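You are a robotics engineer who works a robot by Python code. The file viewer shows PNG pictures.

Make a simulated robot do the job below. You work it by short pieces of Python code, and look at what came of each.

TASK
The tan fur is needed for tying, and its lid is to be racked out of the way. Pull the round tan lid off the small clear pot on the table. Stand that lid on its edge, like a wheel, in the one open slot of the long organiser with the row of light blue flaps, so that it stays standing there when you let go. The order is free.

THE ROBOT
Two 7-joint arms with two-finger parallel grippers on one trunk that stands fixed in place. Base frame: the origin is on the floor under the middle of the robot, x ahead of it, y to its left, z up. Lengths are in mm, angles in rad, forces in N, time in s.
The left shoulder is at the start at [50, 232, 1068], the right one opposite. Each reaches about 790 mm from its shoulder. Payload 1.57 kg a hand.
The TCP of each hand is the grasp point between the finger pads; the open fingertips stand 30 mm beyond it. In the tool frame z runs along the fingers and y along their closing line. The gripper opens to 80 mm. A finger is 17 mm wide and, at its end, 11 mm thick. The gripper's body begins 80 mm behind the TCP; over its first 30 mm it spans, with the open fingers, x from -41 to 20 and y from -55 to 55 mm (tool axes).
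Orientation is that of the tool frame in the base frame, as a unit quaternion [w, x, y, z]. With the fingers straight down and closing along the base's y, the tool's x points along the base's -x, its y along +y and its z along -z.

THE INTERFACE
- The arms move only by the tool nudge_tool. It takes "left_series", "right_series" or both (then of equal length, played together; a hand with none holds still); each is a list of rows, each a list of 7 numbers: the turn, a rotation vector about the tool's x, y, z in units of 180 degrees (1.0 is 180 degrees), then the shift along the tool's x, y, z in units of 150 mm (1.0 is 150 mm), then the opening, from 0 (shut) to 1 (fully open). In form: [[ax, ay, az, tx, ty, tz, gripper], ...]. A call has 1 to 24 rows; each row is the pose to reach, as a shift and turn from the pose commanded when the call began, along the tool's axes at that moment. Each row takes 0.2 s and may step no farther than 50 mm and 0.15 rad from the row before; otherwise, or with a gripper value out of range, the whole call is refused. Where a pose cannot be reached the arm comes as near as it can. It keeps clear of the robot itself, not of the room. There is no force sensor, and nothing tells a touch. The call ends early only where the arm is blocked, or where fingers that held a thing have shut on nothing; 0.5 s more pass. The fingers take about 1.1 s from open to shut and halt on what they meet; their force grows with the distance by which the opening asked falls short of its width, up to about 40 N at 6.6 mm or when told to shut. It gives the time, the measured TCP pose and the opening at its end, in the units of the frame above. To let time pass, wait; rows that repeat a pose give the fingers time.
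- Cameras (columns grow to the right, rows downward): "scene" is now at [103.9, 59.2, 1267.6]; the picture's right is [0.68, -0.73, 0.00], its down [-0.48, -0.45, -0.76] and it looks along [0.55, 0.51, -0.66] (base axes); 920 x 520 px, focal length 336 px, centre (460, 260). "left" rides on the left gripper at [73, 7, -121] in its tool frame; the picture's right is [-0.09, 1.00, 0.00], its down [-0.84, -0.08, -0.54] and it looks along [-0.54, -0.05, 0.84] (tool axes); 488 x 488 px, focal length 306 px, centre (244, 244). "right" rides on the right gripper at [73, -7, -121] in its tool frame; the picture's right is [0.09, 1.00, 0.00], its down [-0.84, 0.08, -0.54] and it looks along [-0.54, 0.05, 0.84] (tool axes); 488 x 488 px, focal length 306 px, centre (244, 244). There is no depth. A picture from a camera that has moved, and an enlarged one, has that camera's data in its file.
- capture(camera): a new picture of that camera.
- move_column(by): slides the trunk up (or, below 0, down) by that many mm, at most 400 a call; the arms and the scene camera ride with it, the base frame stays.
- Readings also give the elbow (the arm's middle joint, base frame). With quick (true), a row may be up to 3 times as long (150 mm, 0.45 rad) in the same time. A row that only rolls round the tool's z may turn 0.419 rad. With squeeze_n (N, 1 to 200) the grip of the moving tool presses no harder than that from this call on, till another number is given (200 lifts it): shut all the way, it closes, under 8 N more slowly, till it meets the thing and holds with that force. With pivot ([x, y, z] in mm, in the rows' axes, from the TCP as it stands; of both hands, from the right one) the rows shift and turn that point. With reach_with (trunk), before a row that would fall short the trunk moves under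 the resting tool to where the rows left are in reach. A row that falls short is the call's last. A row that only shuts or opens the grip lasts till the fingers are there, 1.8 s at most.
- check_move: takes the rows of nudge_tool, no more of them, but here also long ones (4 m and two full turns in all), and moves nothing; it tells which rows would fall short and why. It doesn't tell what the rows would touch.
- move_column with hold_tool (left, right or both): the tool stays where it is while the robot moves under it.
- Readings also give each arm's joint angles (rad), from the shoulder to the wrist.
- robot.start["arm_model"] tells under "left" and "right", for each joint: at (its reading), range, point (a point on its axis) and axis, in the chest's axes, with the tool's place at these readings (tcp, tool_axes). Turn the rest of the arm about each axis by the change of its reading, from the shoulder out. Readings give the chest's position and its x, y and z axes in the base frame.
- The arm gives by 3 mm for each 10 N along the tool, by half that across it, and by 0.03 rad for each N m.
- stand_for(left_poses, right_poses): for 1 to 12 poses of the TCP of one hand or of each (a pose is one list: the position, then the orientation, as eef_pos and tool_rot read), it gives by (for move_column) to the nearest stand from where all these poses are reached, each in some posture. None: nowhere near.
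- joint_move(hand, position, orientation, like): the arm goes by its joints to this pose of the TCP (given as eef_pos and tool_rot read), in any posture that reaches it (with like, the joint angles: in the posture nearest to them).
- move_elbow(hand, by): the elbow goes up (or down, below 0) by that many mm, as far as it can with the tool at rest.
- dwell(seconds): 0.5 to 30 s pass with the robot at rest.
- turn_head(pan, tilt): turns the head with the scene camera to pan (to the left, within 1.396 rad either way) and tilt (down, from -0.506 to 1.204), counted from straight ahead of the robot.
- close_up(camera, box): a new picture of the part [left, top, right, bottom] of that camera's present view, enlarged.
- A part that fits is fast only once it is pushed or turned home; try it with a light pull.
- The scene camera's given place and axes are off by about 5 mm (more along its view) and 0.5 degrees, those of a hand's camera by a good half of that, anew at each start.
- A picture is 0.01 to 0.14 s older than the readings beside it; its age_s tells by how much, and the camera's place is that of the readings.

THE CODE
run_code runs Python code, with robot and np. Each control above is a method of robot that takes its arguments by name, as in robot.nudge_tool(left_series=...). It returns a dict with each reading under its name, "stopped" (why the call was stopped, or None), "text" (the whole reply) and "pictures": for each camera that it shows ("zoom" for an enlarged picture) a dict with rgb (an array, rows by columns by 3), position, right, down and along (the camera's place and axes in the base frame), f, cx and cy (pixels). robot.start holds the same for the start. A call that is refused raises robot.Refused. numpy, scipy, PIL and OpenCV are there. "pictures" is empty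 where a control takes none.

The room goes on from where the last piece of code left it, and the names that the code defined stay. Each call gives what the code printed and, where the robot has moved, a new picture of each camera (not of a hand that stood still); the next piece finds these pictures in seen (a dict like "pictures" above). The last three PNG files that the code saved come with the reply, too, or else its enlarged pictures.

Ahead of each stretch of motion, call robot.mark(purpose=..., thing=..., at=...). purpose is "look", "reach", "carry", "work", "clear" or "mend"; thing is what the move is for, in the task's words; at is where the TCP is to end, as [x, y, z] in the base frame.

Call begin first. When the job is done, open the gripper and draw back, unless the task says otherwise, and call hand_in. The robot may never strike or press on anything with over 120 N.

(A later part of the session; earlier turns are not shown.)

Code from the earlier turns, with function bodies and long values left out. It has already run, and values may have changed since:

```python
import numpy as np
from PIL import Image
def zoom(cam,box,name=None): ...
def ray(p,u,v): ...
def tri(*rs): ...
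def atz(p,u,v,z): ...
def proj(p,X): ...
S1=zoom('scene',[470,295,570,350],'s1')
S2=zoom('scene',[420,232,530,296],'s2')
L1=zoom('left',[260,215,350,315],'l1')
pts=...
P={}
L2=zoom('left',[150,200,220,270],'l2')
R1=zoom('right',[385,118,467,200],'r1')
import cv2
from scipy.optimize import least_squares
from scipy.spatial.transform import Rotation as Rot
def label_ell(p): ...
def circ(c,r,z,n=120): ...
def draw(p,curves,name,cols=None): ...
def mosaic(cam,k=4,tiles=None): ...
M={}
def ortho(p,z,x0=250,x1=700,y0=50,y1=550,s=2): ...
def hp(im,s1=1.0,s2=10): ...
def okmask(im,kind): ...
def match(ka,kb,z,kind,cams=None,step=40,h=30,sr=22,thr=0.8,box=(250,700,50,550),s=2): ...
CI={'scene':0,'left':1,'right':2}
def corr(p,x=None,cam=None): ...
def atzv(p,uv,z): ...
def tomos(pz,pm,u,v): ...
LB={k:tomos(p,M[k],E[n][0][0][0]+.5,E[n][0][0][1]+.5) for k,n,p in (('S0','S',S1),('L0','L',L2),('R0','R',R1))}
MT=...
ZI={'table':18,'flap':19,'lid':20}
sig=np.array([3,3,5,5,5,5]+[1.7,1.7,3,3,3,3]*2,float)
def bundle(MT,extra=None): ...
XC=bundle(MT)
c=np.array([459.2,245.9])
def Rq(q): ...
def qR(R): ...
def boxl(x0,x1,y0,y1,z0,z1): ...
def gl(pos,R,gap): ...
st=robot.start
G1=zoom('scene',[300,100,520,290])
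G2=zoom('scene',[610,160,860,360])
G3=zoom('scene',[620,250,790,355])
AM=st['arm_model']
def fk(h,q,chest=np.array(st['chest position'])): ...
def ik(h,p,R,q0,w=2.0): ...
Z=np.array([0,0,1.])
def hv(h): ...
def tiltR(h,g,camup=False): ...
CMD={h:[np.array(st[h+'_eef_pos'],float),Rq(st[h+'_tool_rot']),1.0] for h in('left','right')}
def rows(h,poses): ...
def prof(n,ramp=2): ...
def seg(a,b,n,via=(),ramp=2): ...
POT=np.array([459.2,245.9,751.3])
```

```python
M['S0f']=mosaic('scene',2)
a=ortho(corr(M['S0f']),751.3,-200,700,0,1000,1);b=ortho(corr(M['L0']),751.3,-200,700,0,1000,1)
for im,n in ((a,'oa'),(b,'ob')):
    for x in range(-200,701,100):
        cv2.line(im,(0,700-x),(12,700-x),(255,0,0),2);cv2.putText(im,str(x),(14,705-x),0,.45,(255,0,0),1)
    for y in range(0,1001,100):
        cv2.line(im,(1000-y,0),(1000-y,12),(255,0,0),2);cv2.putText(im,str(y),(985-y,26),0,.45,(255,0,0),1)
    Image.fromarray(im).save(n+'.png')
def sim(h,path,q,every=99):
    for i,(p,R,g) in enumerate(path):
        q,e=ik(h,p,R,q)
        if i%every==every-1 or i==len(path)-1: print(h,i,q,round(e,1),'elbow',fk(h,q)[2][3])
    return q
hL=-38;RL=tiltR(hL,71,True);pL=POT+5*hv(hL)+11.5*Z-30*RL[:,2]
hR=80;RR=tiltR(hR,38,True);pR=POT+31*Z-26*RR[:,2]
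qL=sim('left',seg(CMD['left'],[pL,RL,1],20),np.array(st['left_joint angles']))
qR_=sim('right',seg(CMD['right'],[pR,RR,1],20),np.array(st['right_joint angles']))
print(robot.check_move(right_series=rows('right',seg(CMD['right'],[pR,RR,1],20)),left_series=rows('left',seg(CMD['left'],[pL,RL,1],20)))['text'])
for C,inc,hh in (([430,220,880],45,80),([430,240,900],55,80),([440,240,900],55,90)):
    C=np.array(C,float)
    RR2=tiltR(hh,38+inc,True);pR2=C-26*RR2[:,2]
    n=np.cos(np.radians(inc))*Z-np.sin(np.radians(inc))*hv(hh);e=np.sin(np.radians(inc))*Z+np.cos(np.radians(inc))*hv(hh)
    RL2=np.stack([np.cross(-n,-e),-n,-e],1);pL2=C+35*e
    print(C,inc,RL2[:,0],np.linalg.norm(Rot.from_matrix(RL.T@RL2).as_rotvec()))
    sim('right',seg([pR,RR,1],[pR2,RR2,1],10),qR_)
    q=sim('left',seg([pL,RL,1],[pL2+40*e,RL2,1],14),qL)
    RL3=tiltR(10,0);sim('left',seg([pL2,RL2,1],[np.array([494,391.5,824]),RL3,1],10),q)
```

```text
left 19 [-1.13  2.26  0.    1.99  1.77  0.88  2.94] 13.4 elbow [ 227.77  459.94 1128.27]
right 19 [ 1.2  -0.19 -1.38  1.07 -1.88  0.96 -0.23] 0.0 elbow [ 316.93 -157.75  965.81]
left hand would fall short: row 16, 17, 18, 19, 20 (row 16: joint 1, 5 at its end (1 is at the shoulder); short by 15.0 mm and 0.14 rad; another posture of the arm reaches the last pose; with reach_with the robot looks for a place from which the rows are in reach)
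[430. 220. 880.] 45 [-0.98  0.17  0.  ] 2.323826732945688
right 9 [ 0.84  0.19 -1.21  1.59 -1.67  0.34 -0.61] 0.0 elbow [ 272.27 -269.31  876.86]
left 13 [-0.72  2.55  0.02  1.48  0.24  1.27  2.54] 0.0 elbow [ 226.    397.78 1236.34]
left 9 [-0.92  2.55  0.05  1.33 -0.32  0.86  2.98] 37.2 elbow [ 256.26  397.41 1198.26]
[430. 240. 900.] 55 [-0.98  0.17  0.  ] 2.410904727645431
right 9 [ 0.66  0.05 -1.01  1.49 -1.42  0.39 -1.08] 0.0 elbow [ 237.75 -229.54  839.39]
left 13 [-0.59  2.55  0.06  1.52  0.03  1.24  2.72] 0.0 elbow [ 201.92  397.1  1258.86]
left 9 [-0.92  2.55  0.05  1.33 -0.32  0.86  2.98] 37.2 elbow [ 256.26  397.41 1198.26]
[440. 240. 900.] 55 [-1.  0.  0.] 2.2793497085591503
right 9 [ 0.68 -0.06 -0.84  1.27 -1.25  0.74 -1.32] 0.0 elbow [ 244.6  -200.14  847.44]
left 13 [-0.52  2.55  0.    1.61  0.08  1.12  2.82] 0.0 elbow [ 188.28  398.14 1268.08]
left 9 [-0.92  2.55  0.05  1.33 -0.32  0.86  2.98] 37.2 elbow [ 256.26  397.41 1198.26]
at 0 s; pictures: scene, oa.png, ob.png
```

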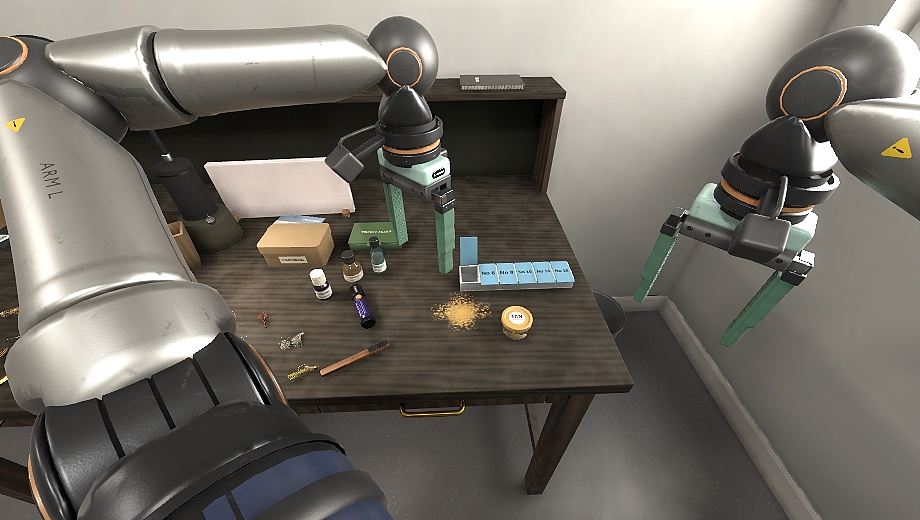

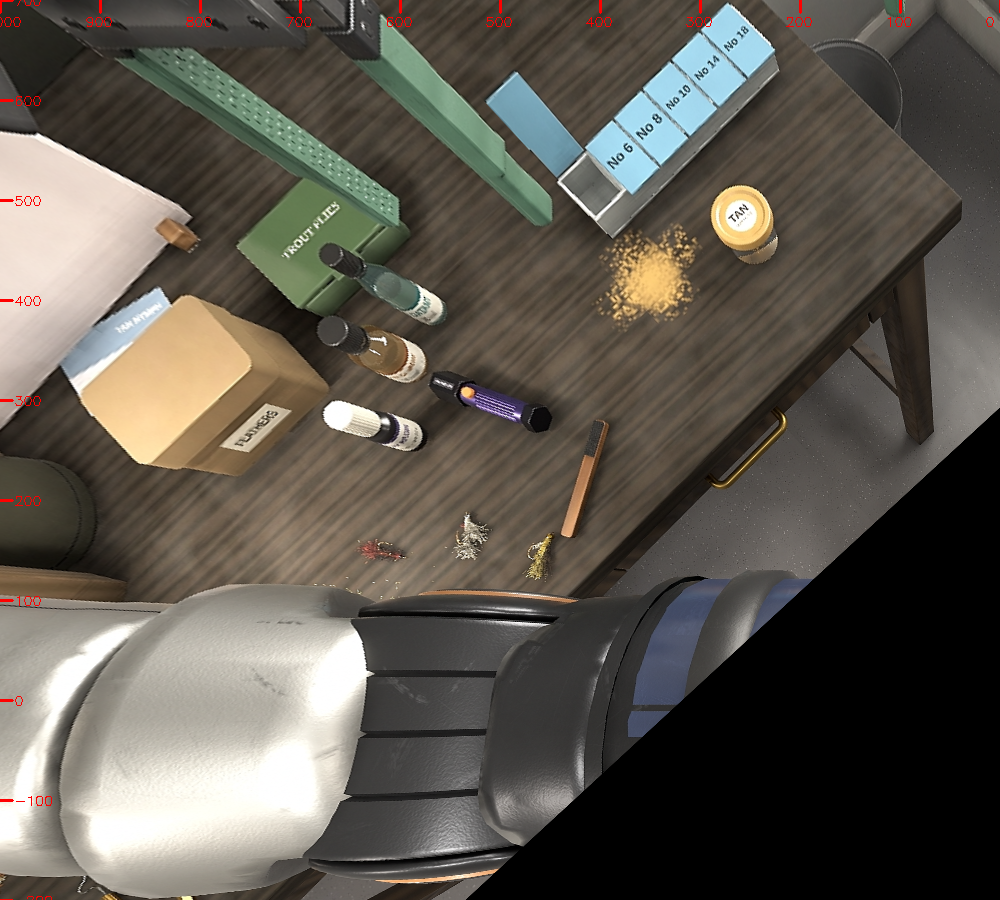

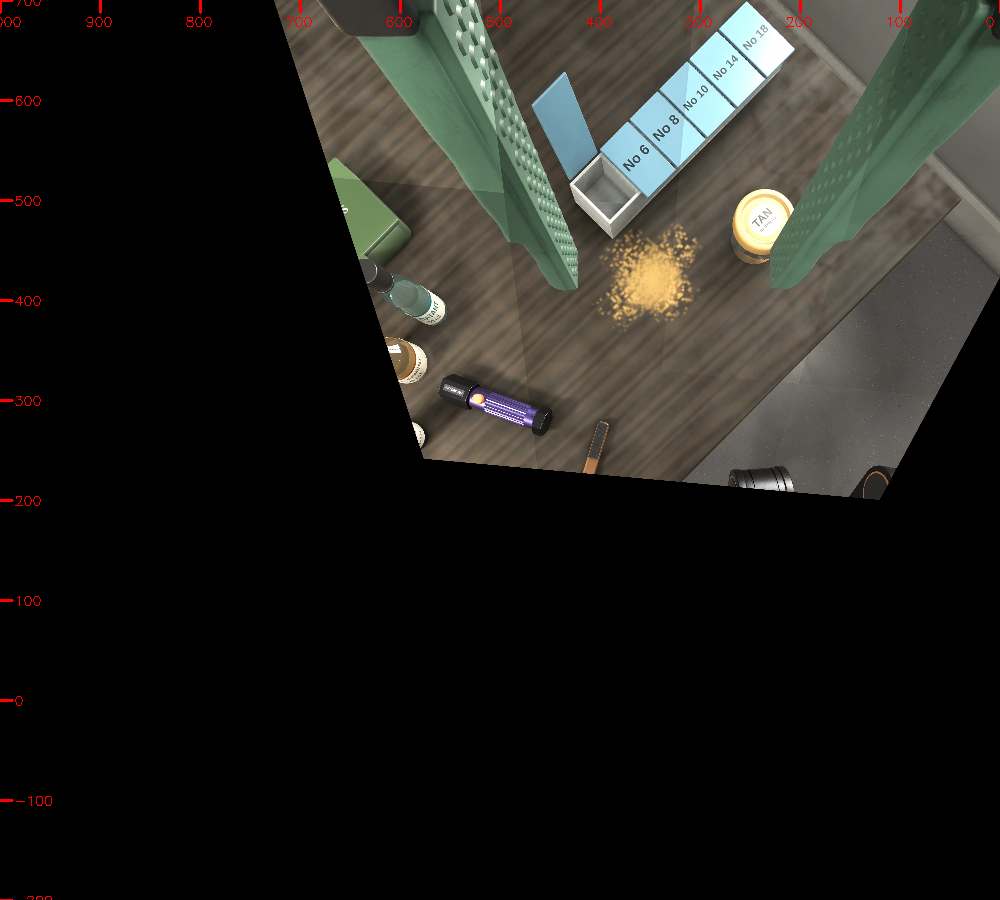

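```python
def plan(hL,hR=80,gR=38,inc=45,C=(440,220,900)):
    RL=tiltR(hL,71,True);pL=POT+5*hv(hL)+11.5*Z-30*RL[:,2]
    RR=tiltR(hR,gR,True);pR=POT+31.5*Z-25*RR[:,2]
    C=np.array(C,float);hh=hR
    RR2=tiltR(hh,gR+inc,True);pR2=C-25*RR2[:,2]
    n=np.cos(np.radians(inc))*Z-np.sin(np.radians(inc))*hv(hh);e=np.sin(np.radians(inc))*Z+np.cos(np.radians(inc))*hv(hh)
    RL2=np.stack([np.cross(-n,-e),-n,-e],1);pL2=C+35*e
    RL3=tiltR(10,0)
    Lw=[CMD['left'],[pL-40*hv(hL)+25*Z,RL,1],[pL,RL,1],[pL,RL,1],[pL-40*hv(hL)+30*Z,RL,1],[pL2+45*e,RL2,1],[pL2,RL2,1],[pL2,RL2,1],[np.array([494,391.5,860]),RL3,1],[np.array([494,391.5,824]),RL3,1]]
    Rb=[pR2-70*RR2[:,2],RR2,1]
    Rw=[CMD['right'],[pR-50*RR[:,2],RR,1],[pR,RR,1],[pR+40*Z,RR,1],[pR+80*Z,RR,1],[pR2,RR2,1],[pR2,RR2,1],Rb,Rb,Rb]
    ns=[7,1,1,1,6,1,1,3,1];Lp=[];Rp=[]
    for i,n_ in enumerate(ns):
        Lp+=seg(Lw[i],Lw[i+1],n_,ramp=0);Rp+=seg(Rw[i],Rw[i+1],n_,ramp=0)
    return Lp,Rp,Lw,Rw
for hL in (-10,-20,-25,-30):
    Lp,Rp,Lw,Rw=plan(hL)
    print(hL,np.linalg.norm(Rot.from_matrix(Lw[0][1].T@Lw[1][1]).as_rotvec()),robot.check_move(left_series=rows('left',Lp),right_series=rows('right',Rp))['text'])
    q=np.array(st['left_joint angles'])
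    for i in (0,1,3,4,5,7):q=sim('left',seg(Lw[i],Lw[i+1],14),q)
```

```text
-10 2.997937512455675 every row is in reach
left 13 [-0.47 -0.04  0.27  2.36  0.66 -0.76  2.57] 0.0 elbow [-67.89 225.82 795.98]
left 13 [-0.35 -0.05  0.23  2.19  0.62 -0.72  2.54] 0.0 elbow [-32.15 222.1  783.27]
left 13 [-0.47 -0.05  0.28  2.37  0.66 -0.78  2.58] 0.0 elbow [-66.14 225.03 795.25]
left 13 [ 0.95  0.81 -0.35  1.41  1.82 -1.99  0.41] 0.0 elbow [230.16 440.57 960.14]
left 13 [ 0.85  0.79 -0.36  1.51  1.79 -1.89  0.43] 0.0 elbow [221.79 436.02 939.52]
left 13 [ 1.04  0.87 -0.7   1.38  1.13 -1.92  0.46] 0.0 elbow [229.49 449.92 979.39]
-20 2.8562832412446357 every row is in reach
left 13 [-0.49  0.29  0.29  2.28  0.96 -0.7   2.56] 0.0 elbow [-66.83 321.6  810.34]
left 13 [-0.35  0.25  0.19  2.13  0.89 -0.67  2.54] 0.0 elbow [-30.81 310.09 793.37]
left 13 [-0.49  0.29  0.29  2.29  0.95 -0.71  2.58] 0.0 elbow [-65.64 321.33 809.71]
left 13 [ 0.95  0.81 -0.35  1.41  1.82 -1.99  0.41] 0.0 elbow [230.16 440.57 960.14]
left 13 [ 0.85  0.79 -0.36  1.51  1.79 -1.89  0.43] 0.0 elbow [221.79 436.02 939.53]
left 13 [ 1.04  0.87 -0.7   1.38  1.13 -1.92  0.46] 0.0 elbow [229.49 449.92 979.39]
-25 2.785714480971454 every row is in reach
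left 13 [-0.52  0.48  0.27  2.23  1.14 -0.61  2.53] 0.0 elbow [-61.35 372.91 831.7 ]
left 13 [-0.36  0.43  0.14  2.09  1.05 -0.6   2.53] 0.0 elbow [-25.36 358.53 810.32]
left 13 [-0.51  0.48  0.28  2.24  1.13 -0.63  2.55] 0.0 elbow [-60.65 372.69 831.24]
left 13 [ 0.95  0.81 -0.35  1.41  1.82 -1.99  0.41] 0.0 elbow [230.16 440.57 960.14]
left 13 [ 0.85  0.79 -0.36  1.51  1.79 -1.89  0.43] 0.0 elbow [221.79 436.02 939.53]
left 13 [ 1.04  0.87 -0.7   1.38  1.13 -1.92  0.46] 0.0 elbow [229.49 449.92 979.39]
-30 2.715384301983008 every row is in reach
left 13 [-0.55  0.71  0.22  2.16  1.37 -0.47  2.45] 0.0 elbow [-48.47 429.14 869.19]
left 13 [-0.36  0.65  0.06  2.04  1.25 -0.48  2.48] 0.0 elbow [-13.13 412.88 841.31]
left 13 [-0.55  0.71  0.24  2.18  1.35 -0.49  2.47] 0.0 elbow [-48.53 428.89 868.97]
left 13 [ 0.95  0.81 -0.35  1.41  1.82 -1.99  0.41] 0.0 elbow [230.16 440.57 960.15]
left 13 [ 0.85  0.79 -0.36  1.51  1.79 -1.89  0.43] 0.0 elbow [221.79 436.02 939.53]
left 13 [ 1.04  0.87 -0.7   1.38  1.13 -1.92  0.46] 0.0 elbow [229.49 449.92 979.39]
at 0 s; pictures: scene
```

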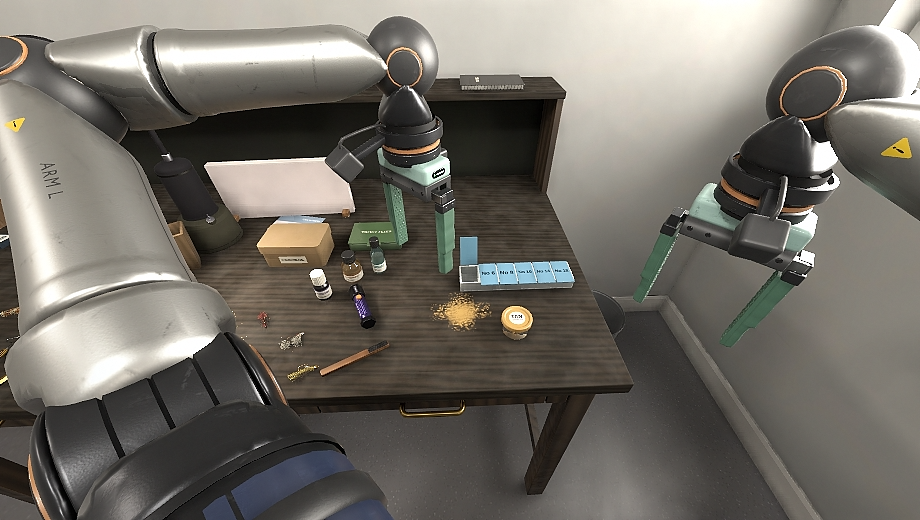

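```python
from scipy.spatial import cKDTree
def boxp(x0,x1,y0,y1,z0,z1,d=3):
    g=np.meshgrid(*[np.linspace(a,b,int(abs(b-a)/d)+2) for a,b in((x0,x1),(y0,y1),(z0,z1))]);return np.stack(g,-1).reshape(-1,3)
def cylp(r,z0,z1): return np.concatenate([circ((0,0),r,z,40) for z in np.arange(z0,z1+1,6)])
BODY=np.concatenate([boxp(-41,20,-55,55,-110,-80,6),cylp(45,-250,-115),boxp(45,105,-30,30,-160,-105,8)])
def gpts(pose):
    p,R,g=pose;g=g*40
    pts_=[BODY]+[boxp(-8.5,8.5,s*g,s*(g+11),0,30,2) for s in(1,-1)]+[boxp(-9.5,9.5,s*g,s*(g+15),-80,3,2.5) for s in(1,-1)]
    return p+np.concatenate(pts_)@R.T
def clear(Lp,Rp):
    out=[]
    for a,b in zip(Lp,Rp):
        A,B=gpts(a),gpts(b);out.append((cKDTree(A).query(B)[0].min(),A[:,2].min()-POT[2],B[:,2].min()-POT[2]))
    print(np.round(np.array(out).T))
hL=-22;hR=80
Lp,Rp,Lw,Rw=plan(hL)
L_=seg(Lw[0],Lw[1],23,via=[[340,330,900]]);R_=seg(Rw[0],Rw[1],23,via=[[460,70,900]])
clear(L_,R_)
clear([[*Lw[2][:2],.61],[*Lw[2][:2],.9],[*Lw[6][:2],.4]],[[*Rw[2][:2],.9],[*Rw[2][:2],.9],[*Rw[6][:2],.7]])
print(robot.check_move(left_series=rows('left',L_),right_series=rows('right',R_))['text'])
print(Lw[1][0],Rw[1][0])
```

```text
[[204. 209. 209. 206. 200. 195. 188. 182. 177. 171. 166. 162. 157. 153. 148. 130. 105.  80.  57.  36.  21.  14.  13.]
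 [211. 202. 189. 176. 164. 152. 141. 130. 120. 110. 101.  92.  84.  77.  69.  63.  56.  51.  45.  39.  34.  30.  28.]
 [217. 209. 198. 188. 178. 168. 159. 150. 141. 133. 125. 117. 110. 103.  97.  91.  85.  80.  75.  70.  66.  63.  62.]]
[[  1.   6.  20.]
 [  3.   3. 133.]
 [ 22.  22. 121.]]
every row is in reach
[400.45 269.64 797.57] [451.18 200.43 841.9 ]
at 0 s; pictures: scene
```

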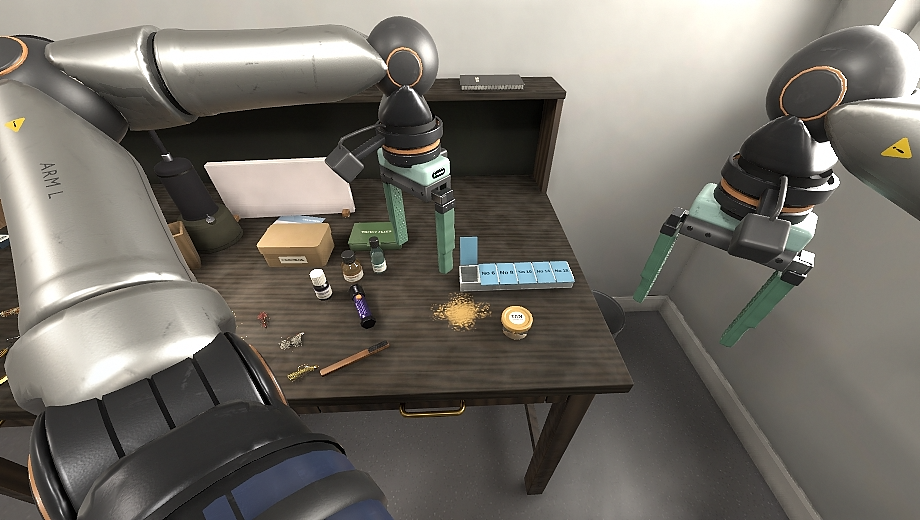

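```python
for hL,hR,gR in ((-22,68,38),(-22,68,30),(-22,60,30),(-22,55,30),(-22,60,35),(-15,70,32),(-15,65,32)):
    Lp,Rp,Lw,Rw=plan(hL,hR,gR)
    A=cKDTree(gpts([*Lw[2][:2],.61]))
    print(hL,hR,gR,[round(A.query(gpts([*Rw[2][:2],g]))[0].min(),1) for g in(.7,.87)],round(cKDTree(gpts([*Lw[2][:2],.9])).query(gpts([*Rw[1][:2],.87]))[0].min()),robot.check_move(left_series=rows('left',Lp),right_series=rows('right',Rp))['text'])
    sim('right',seg(Rw[0],Rw[2],8),np.array(st['right_joint angles']))
```

```text
-22 68 38 [np.float64(5.8), np.float64(4.2)] 22 every row is in reach
right 7 [ 1.16 -0.18 -1.39  1.18 -2.13  0.99  0.14] 0.0 elbow [ 313.48 -158.6   956.54]
-22 68 30 [np.float64(9.0), np.float64(7.3)] 26 every row is in reach
right 7 [ 1.26 -0.28 -1.43  1.02 -1.99  1.08  0.1 ] 0.0 elbow [ 314.55 -130.38  985.02]
-22 60 30 [np.float64(9.2), np.float64(8.3)] 28 every row is in reach
right 7 [ 1.25 -0.29 -1.44  1.06 -2.1   1.11  0.31] 0.0 elbow [ 312.89 -127.74  982.98]
-22 55 30 [np.float64(6.1), np.float64(4.6)] 29 right hand would fall short: row 16, 17, 18, 19, 20, 21, 22 (row 16: joint 5 at its end (1 is at the shoulder); short by 7.0 mm and 0.14 rad; another posture of the arm reaches the last pose; with reach_with the robot looks for a place from which the rows are in reach)
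right 7 [ 1.25 -0.3  -1.45  1.07 -2.16  1.13  0.43] 0.0 elbow [ 311.21 -124.36  981.96]
-22 60 35 [np.float64(9.3), np.float64(8.4)] 24 every row is in reach
right 7 [ 1.19 -0.23 -1.41  1.17 -2.21  1.06  0.35] 0.0 elbow [ 312.38 -144.98  963.98]
-15 70 32 [np.float64(10.5), np.float64(9.8)] 26 every row is in reach
right 7 [ 1.24 -0.25 -1.42  1.05 -1.99  1.05  0.06] 0.0 elbow [ 315.55 -138.28  979.1 ]
-15 65 32 [np.float64(8.0), np.float64(6.9)] 27 every row is in reach
right 7 [ 1.24 -0.26 -1.43  1.08 -2.07  1.07  0.2 ] 0.0 elbow [ 314.65 -137.37  977.34]
at 0 s; pictures: scene
```

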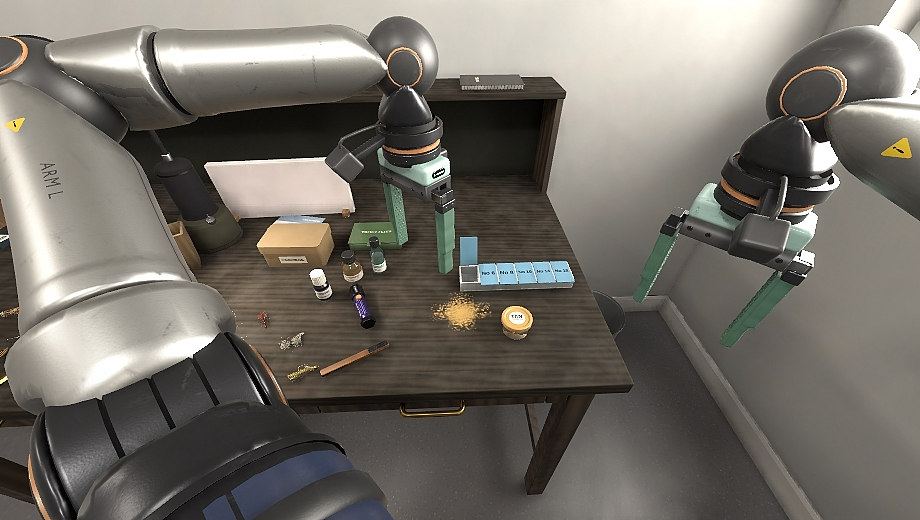

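```python
hL,hR,gR=-17,68,32
Lp,Rp,Lw,Rw=plan(hL,hR,gR)
LAST=st
def go(L=None,R=None,**kw):
    global LAST
    a={}
    if L:a['left_series']=rows('left',L)
    if R:a['right_series']=rows('right',R)
    r=robot.nudge_tool(**a,**kw);LAST=r
    print('stopped:',r['stopped'],'t',r['t'],'chest',r['chest position'])
    if r['stopped'] or 'short' in r['text']:print(r['text'])
    for h,Pp in(('left',L),('right',R)):
        if Pp:CMD[h]=[np.array(Pp[-1][0]),Pp[-1][1],Pp[-1][2]]
        print(h,r[h+'_eef_pos'],'err',np.array(r[h+'_eef_pos'])-CMD[h][0],np.degrees(Rot.from_matrix(Rq(r[h+'_tool_rot'])@CMD[h][1].T).as_rotvec()),'gap',r[h+'_finger_gap'],r[h+'_joint angles'],r[h+'_elbow'])
    return r
def mark(purpose,thing,at): robot.mark(purpose=purpose,thing=thing,at=[float(v) for v in at])
L_=seg(Lw[0],[*Lw[1][:2],.9],23,via=[[340,330,900]]);R_=seg(Rw[0],[*Rw[1][:2],.9],23,via=[[460,70,900]])
clear(L_,R_)
t=robot.check_move(left_series=rows('left',L_),right_series=rows('right',R_))['text'];print(t)
if 'every row' in t:
    mark('reach','small clear pot and its tan lid',L_[-1][0])
    go(L_,R_)
```

```text
[[204. 209. 210. 206. 202. 198. 192. 186. 181. 177. 172. 168. 163. 157. 141. 116.  91.  67.  46.  29.  18.  15.  16.]
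 [211. 202. 189. 176. 164. 152. 141. 130. 120. 110. 101.  93.  85.  77.  70.  64.  57.  51.  45.  40.  34.  30.  28.]
 [217. 209. 199. 188. 178. 169. 160. 151. 142. 134. 126. 119. 112. 105.  99.  93.  88.  83.  78.  73.  69.  66.  65.]]
every row is in reach
stopped: None t 5.1 chest [-0.5, 0.8, 1066.6]
left [399.8, 261.7, 797.7] err [ 1.2  -2.73  0.13] [ 0.03  0.01 -0.08] gap 70.9 [-0.454, 0.077, 0.333, 2.306, 0.892, -0.812, 2.464] [-62.8, 262.4, 794.7]
right [444.7, 210.3, 845.9] err [ 0.39  1.25 -0.5 ] [-0.06  0.03  0.04] gap 70.9 [1.391, -0.145, -1.501, 1.26, -1.894, 1.063, 0.237] [334.1, -170.7, 1016.9]
at 5 s; pictures: scene, right, left
```

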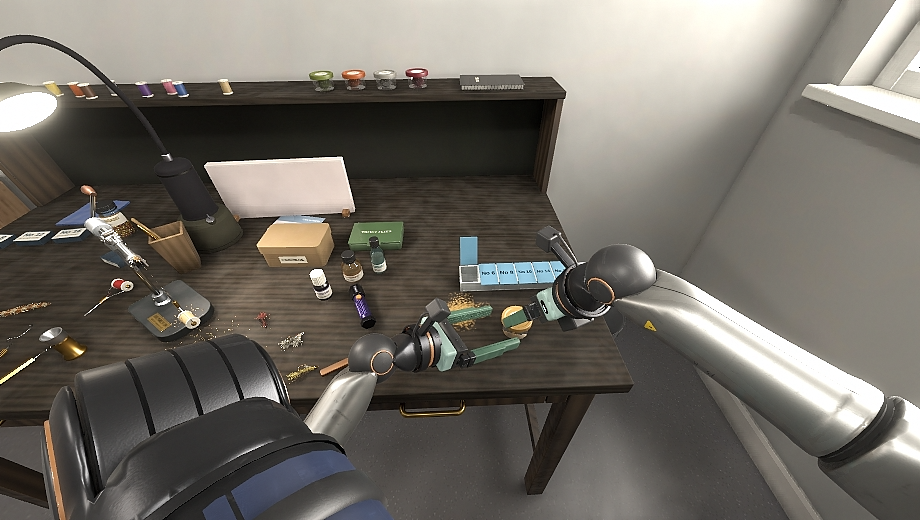

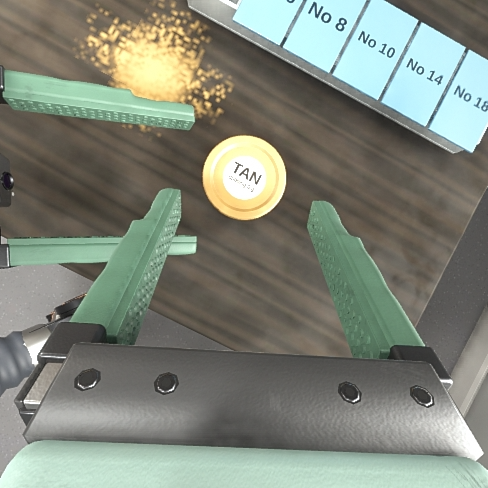

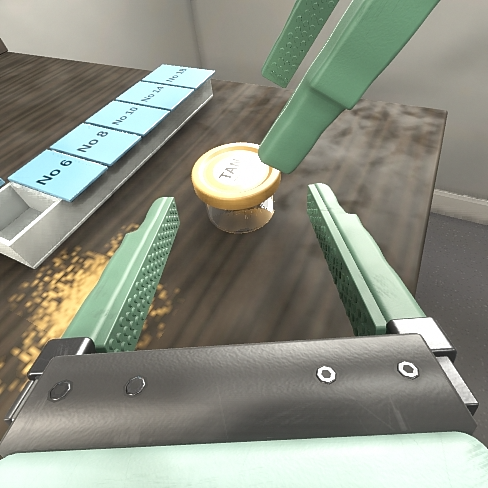

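```python
M['S1']=mosaic('scene',4,lambda i,j:j in(1,2))
M['L1']=mosaic('left',4,lambda i,j:j<3)
M['R1']=mosaic('right',4,lambda i,j:j<3)
for h in('left','right'):
    print(fk(h,st[h+'_joint angles'])[0],st[h+'_eef_pos'],fk(h,LAST[h+'_joint angles'])[0],LAST[h+'_eef_pos'],CMD[h][0])
print(M['S1']['position'],M['S1']['along'],M['S0']['along'])
for a,b in (('S0','L1'),('S0','R1'),('L0','R1'),('L0','L1'),('R0','R1'),('R0','L1'),('L1','R1')):
    m1=match(a,b,XC[18],'table',cams=corr);m2=match(a,b,XC[19],'flap',step=20,h=18,cams=corr)
    print(a,b,len(m1),len(m2));MT+=m1+m2
R2=zoom('right',[194,128,294,228]);R2['cam']='right'
e=label_ell(R2)[0];print(e)
LB['R1']=tomos(R2,M['R1'],e[0][0]+.5,e[0][1]+.5)
for a in('S0','L0','R0'):MT+=[('lid',a,LB[a],'R1',LB['R1'])]*3
XP={}
def corr(p,x=None,cam=None,xp=None):
    x=XC if x is None else x
    cam=cam or p['cam'];e=x[6*CI[cam]:6*CI[cam]+6]+(XP.get(p.get('key'),0) if xp is None else xp)
    R=np.stack([p['right'],p['down'],p['along']],1)
    R2=R@Rot.from_rotvec(e[3:]/1000).as_matrix()
    q=dict(p);q['position']=p['position']+R@e[:3];q['right'],q['down'],q['along']=R2.T
    return q
def bundle(MT):
    global XC
    G={}
    for k,a,ua,b,ub in MT: G.setdefault((k,a,b),[]).append((*ua,*ub))
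    G={k:np.array(v) for k,v in G.items()}
    ks=sorted({k[1] for k in G}|{k[2] for k in G})
    def f(x):
        xp=x[21:].reshape(-1,6);r=[x[:18]/sig,(xp/[.6,.6,.6,1,1,1]).ravel()]
        C={k:corr(M[k],x,xp=xp[i]) for i,k in enumerate(ks)}
        for (k,a,b),v in G.items():
            d=(atzv(C[a],v[:,:2],x[ZI[k]])-atzv(C[b],v[:,2:],x[ZI[k]]))[:,:2].ravel()/0.4
            r.append(np.sign(d)*np.sqrt(np.log1p(d*d)))
        return np.concatenate(r)
    s=least_squares(f,np.r_[XC[:21],np.zeros(6*len(ks))])
    print(s.x[:18].reshape(3,6),s.x[18:21],'sd',np.sqrt(np.diag(np.linalg.inv(s.jac.T@s.jac)))[18:21],'med',np.median(np.abs(s.fun[18:]))*0.4)
    XC=s.x[:21]
    for i,k in enumerate(ks):
        XP[k]=s.x[21+6*i:27+6*i];M[k]['key']=k;p=M[k];print(k,np.stack([p['right'],p['down'],p['along']],1)@XP[k][:3],XP[k][3:])
bundle(MT)
for k in LB: print(atz(corr(M[k]),*LB[k],XC[20]))
c=atz(corr(M['R1']),*LB['R1'],XC[20]);zt=XC[18]
L3=zoom('left',[140,60,350,270]);L3['cam']='left';L3['key']='L1'
R3=zoom('right',[130,70,350,290]);R3['cam']='right';R3['key']='R1'
S3=zoom('scene',[440,280,600,370]);S3['cam']='scene';S3['key']='S0'
cur=[circ(c,27.9,zt+34.3),circ(c,27.9,zt+27.7),circ(c,23,zt)]+gl(LAST['left_eef_pos'],Rq(LAST['left_tool_rot']),70.9)[:2]+gl(LAST['right_eef_pos'],Rq(LAST['right_tool_rot']),70.9)[:2]
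for n,p in(('a',L3),('b',R3),('c',S3)):draw(corr(p),cur,n)
```

```text
[329.02 341.11 994.73] [328.9, 341.1, 996.4] [398.3  263.88 796.27] [399.8, 261.7, 797.7] [398.6  264.43 797.57]
[446.64  38.67 998.98] [446.4, 37.7, 1001.5] [444.08 211.   844.37] [444.7, 210.3, 845.9] [444.31 209.05 846.4 ]
[ 103.8   59.2 1267.5] [ 0.55  0.51 -0.66] [ 0.55  0.51 -0.66]
S0 L1 17 61
S0 R1 51 41
L0 R1 37 34
L0 L1 29 52
R0 R1 23 30
R0 L1 10 50
L1 R1 7 46
((248.04855346679688, 239.6050567626953), (203.3511199951172, 212.74813842773438), 131.13092041015625)
[[ 2.52 -2.1  -2.29 -8.81 -2.04  4.11]
 [ 0.57  2.26 -0.74  3.65  0.81 -1.19]
 [ 0.02  0.43 -2.58 -0.72  3.33  0.15]] [749.92 778.49 784.48] sd [1.11 1.11 1.12] med 0.12606609541326194
L0 [ 0.48  0.26 -0.55] [-0.5   0.38  0.21]
L1 [-0.52  0.38  0.48] [ 0.9  -0.29 -0.35]
R0 [ 0.02 -0.12 -0.8 ] [ 0.41  0.16 -1.03]
R1 [-0.06 -0.47  0.79] [-0.49  0.21  1.04]
S0 [ 0.09 -0.05  0.09] [-0.35 -0.08  0.16]
[461.08 246.76 784.48]
[461.03 246.77 784.48]
[460.88 246.93 784.48]
[461.41 247.17 784.48]
at 5 s; pictures: a.png, b.png, c.png
```

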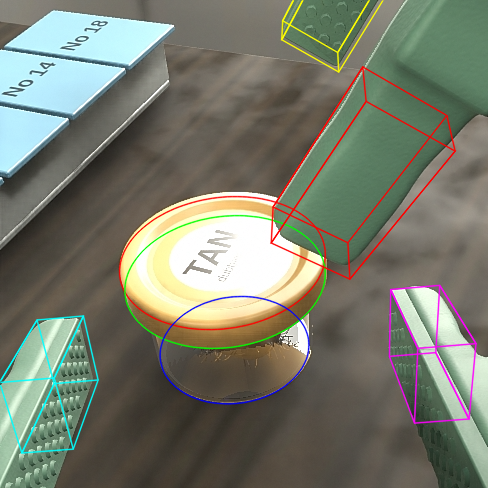

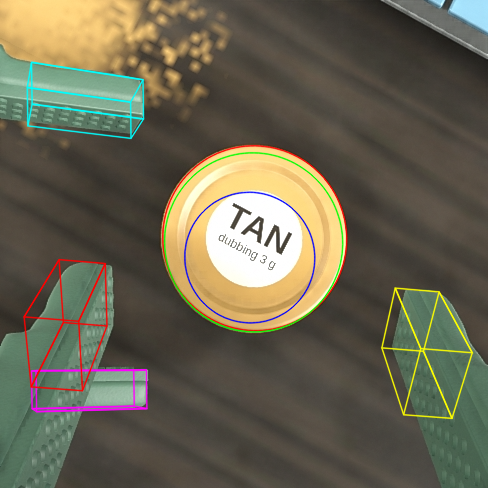

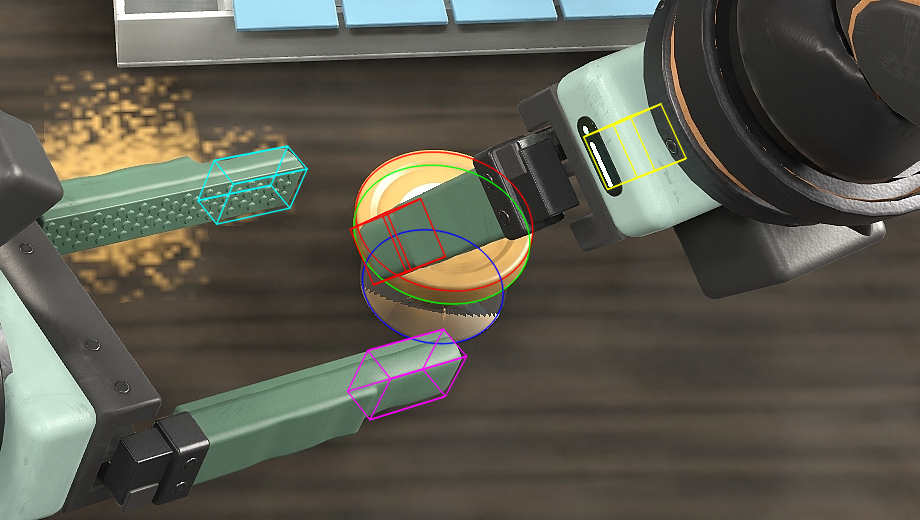

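```python
POT=np.array([461.3,247.0,749.9])
def sync():
    for h in('left','right'):
        CMD[h][0]=np.array(LAST[h+'_eef_pos'],float)
sync()
RL=tiltR(hL,71,True);pL=POT+6*hv(hL)+11.2*Z-30*RL[:,2]
RR=tiltR(hR,gR,True);pR=POT+31.5*Z-24.5*RR[:,2]
L_=seg(CMD['left'],[pL,RL,.8],7,via=[pL-22*hv(hL)+3*Z]);R_=seg(CMD['right'],[pR,RR,.84],7)
clear(L_,R_)
t=robot.check_move(left_series=rows('left',L_),right_series=rows('right',R_))['text'];print(t)
if 'every row' in t:
    mark('reach','small clear pot and its tan lid',pL)
    go(L_,R_)
    L3=zoom('left',[140,110,350,320],'a');R3=zoom('right',[130,90,350,310],'b');S3=zoom('scene',[460,290,570,352],'c')
```

```text
[[18. 19. 19. 19. 18. 17. 16.]
 [27. 21. 14.  9.  5.  4.  3.]
 [63. 57. 49. 40. 31. 25. 22.]]
every row is in reach
stopped: None t 7.0 chest [-0.5, 0.9, 1066.6]
left [439.6, 255.0, 769.5] err [-0.31  1.46 -1.37] [ 0.1   0.   -0.17] gap 64.7 [-0.323, 0.065, 0.265, 2.136, 0.846, -0.768, 2.423] [-24.8, 256.6, 787.2]
right [456.3, 234.9, 801.7] err [-0.14 -0.06 -0.48] [-0.12  0.12  0.06] gap 68.1 [1.316, -0.264, -1.539, 1.033, -1.902, 0.976, 0.134] [322.0, -133.2, 996.7]
at 7 s; pictures: scene, right, left, a.png, b.png, c.png
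```

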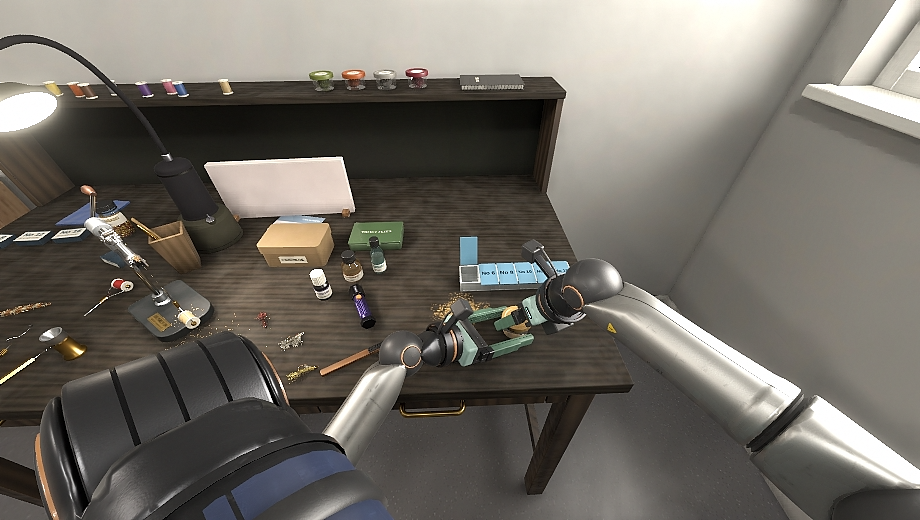

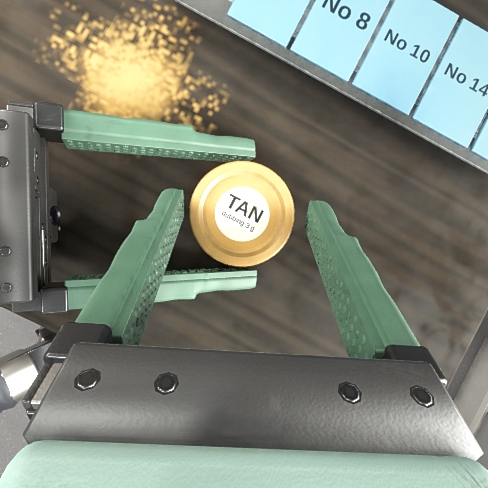

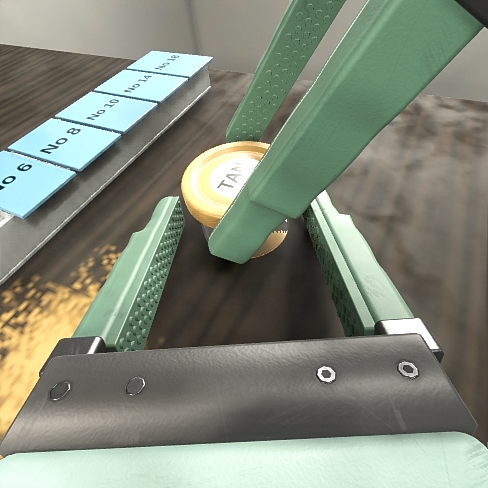

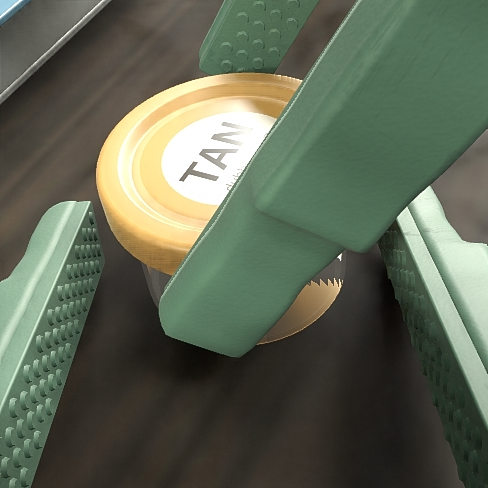

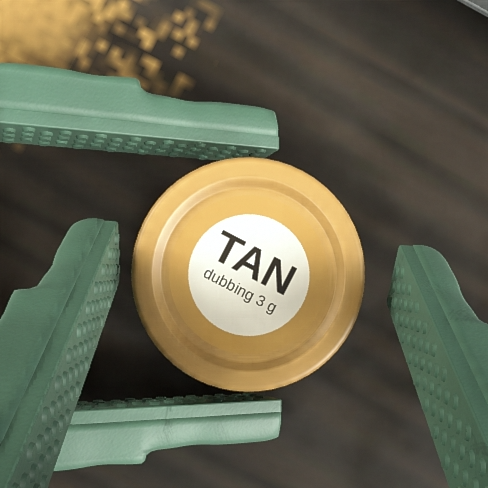

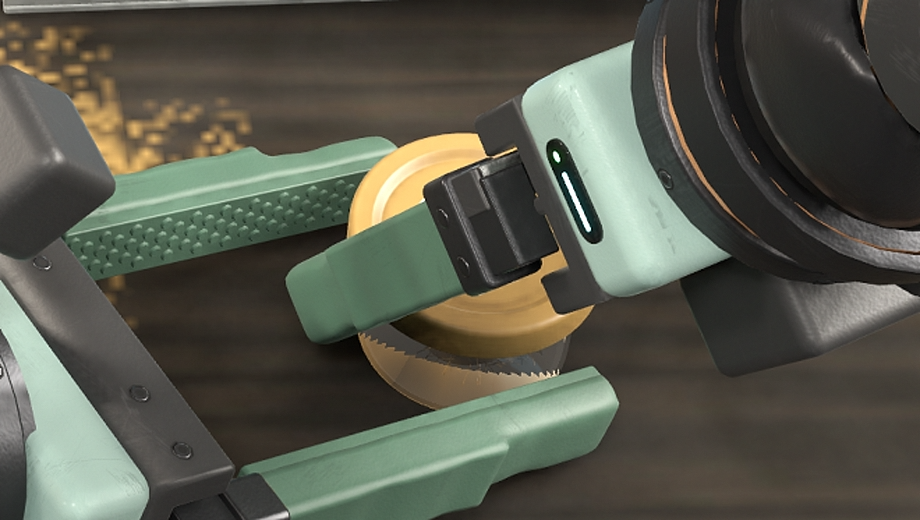

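```python
mark('reach','small clear pot and its tan lid',pL)
pLc=pL-1.0*hv(hL+90)+0.5*Z;pRc=pR-1.0*RR[:,1]
L_=[[pLc,RL,g] for g in(.72,.62,.52,.45,.45)]
R_=[[pRc,RR,g] for g in(.84,.78,.68,.55,.55)]
go(L_,R_,squeeze_n=25)
L3=zoom('left',[140,110,350,320],'a');R3=zoom('right',[130,90,350,310],'b');S3=zoom('scene',[460,290,570,352],'c')
```

```text
stopped: None t 8.8 chest [-0.5, 0.8, 1066.6]
left [439.1, 254.6, 770.8] err [-0.52  2.02 -0.57] [ 0.    0.02 -0.24] gap 47.8 [-0.321, 0.063, 0.265, 2.138, 0.845, -0.771, 2.424] [-24.8, 256.6, 787.2]
right [455.8, 234.6, 802.5] err [ 0.29 -0.74  0.32] [-0.12  0.12  0.06] gap 57.6 [1.314, -0.26, -1.539, 1.042, -1.906, 0.976, 0.14] [321.6, -139.1, 999.3]
at 9 s; pictures: scene, right, left, a.png, b.png, c.png
```

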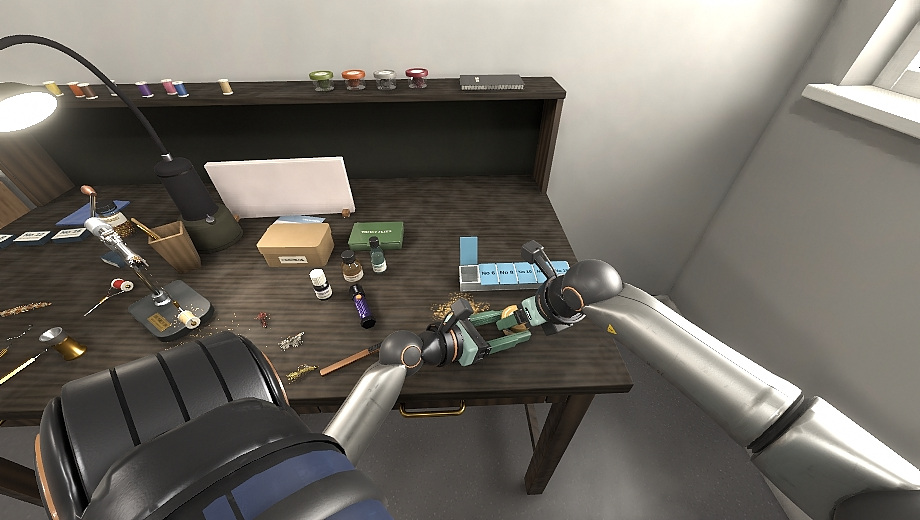

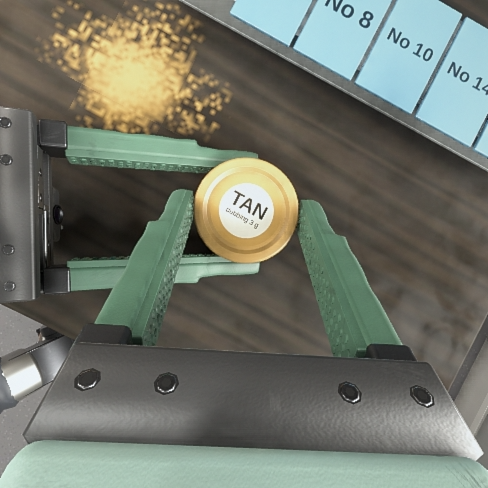

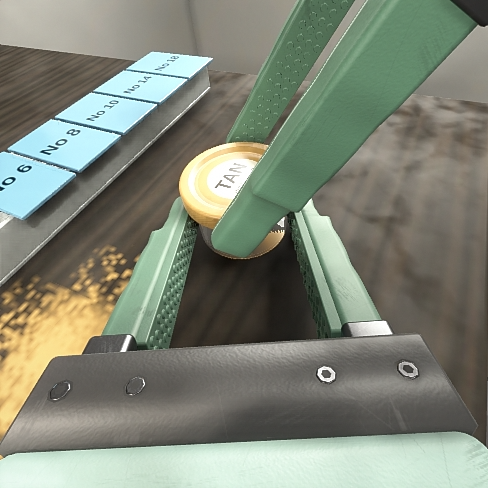

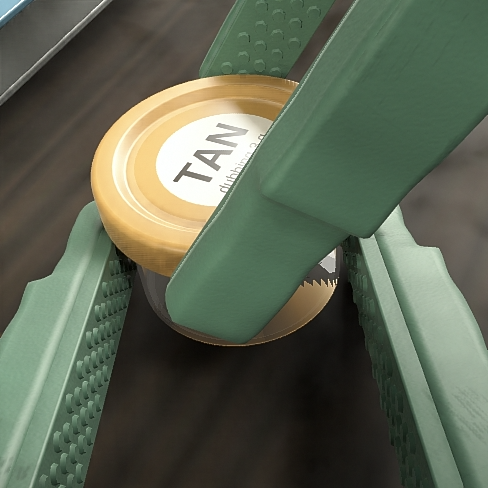

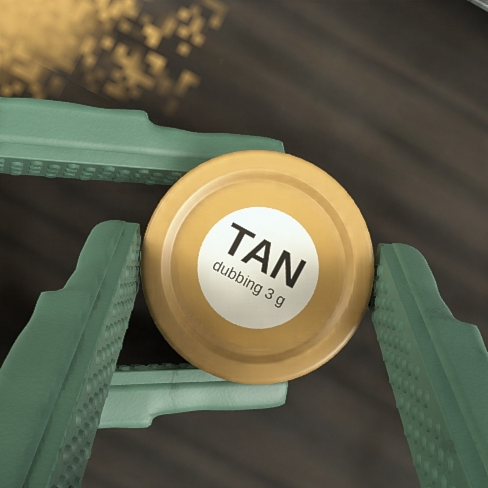

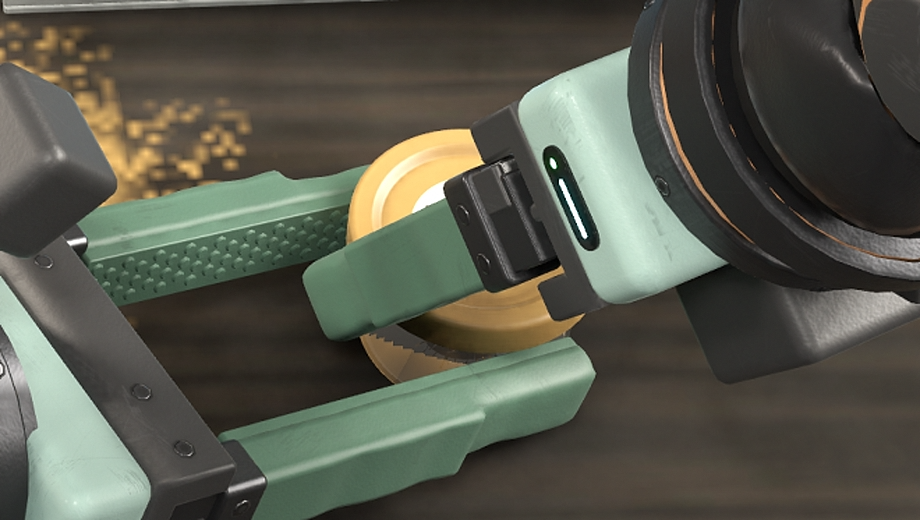

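```python
R_=[[pRc+d*Z,RR,.55] for d in(1.5,3.5,6,9,13,19,28,38,45)]
mark('work','round tan lid',R_[-1][0])
go(None,R_)
L3=zoom('left',[110,30,380,300],'a');R3=zoom('right',[130,90,350,310],'b');S3=zoom('scene',[460,280,580,348],'c')
```

```text
stopped: None t 10.9 chest [-0.6, 0.8, 1066.5]
left [438.7, 254.9, 770.8] err [-0.92  2.32 -0.57] [ 0.1   0.   -0.17] gap 47.8 [-0.323, 0.063, 0.267, 2.138, 0.846, -0.77, 2.424] [-24.8, 256.6, 787.2]
right [456.6, 236.0, 848.4] err [1.09 0.66 1.22] [-0.12  0.12  0.06] gap 57.6 [1.395, -0.251, -1.487, 1.082, -1.862, 1.051, 0.157] [326.9, -140.4, 1017.3]
at 11 s; pictures: scene, right, a.png, b.png, c.png
```

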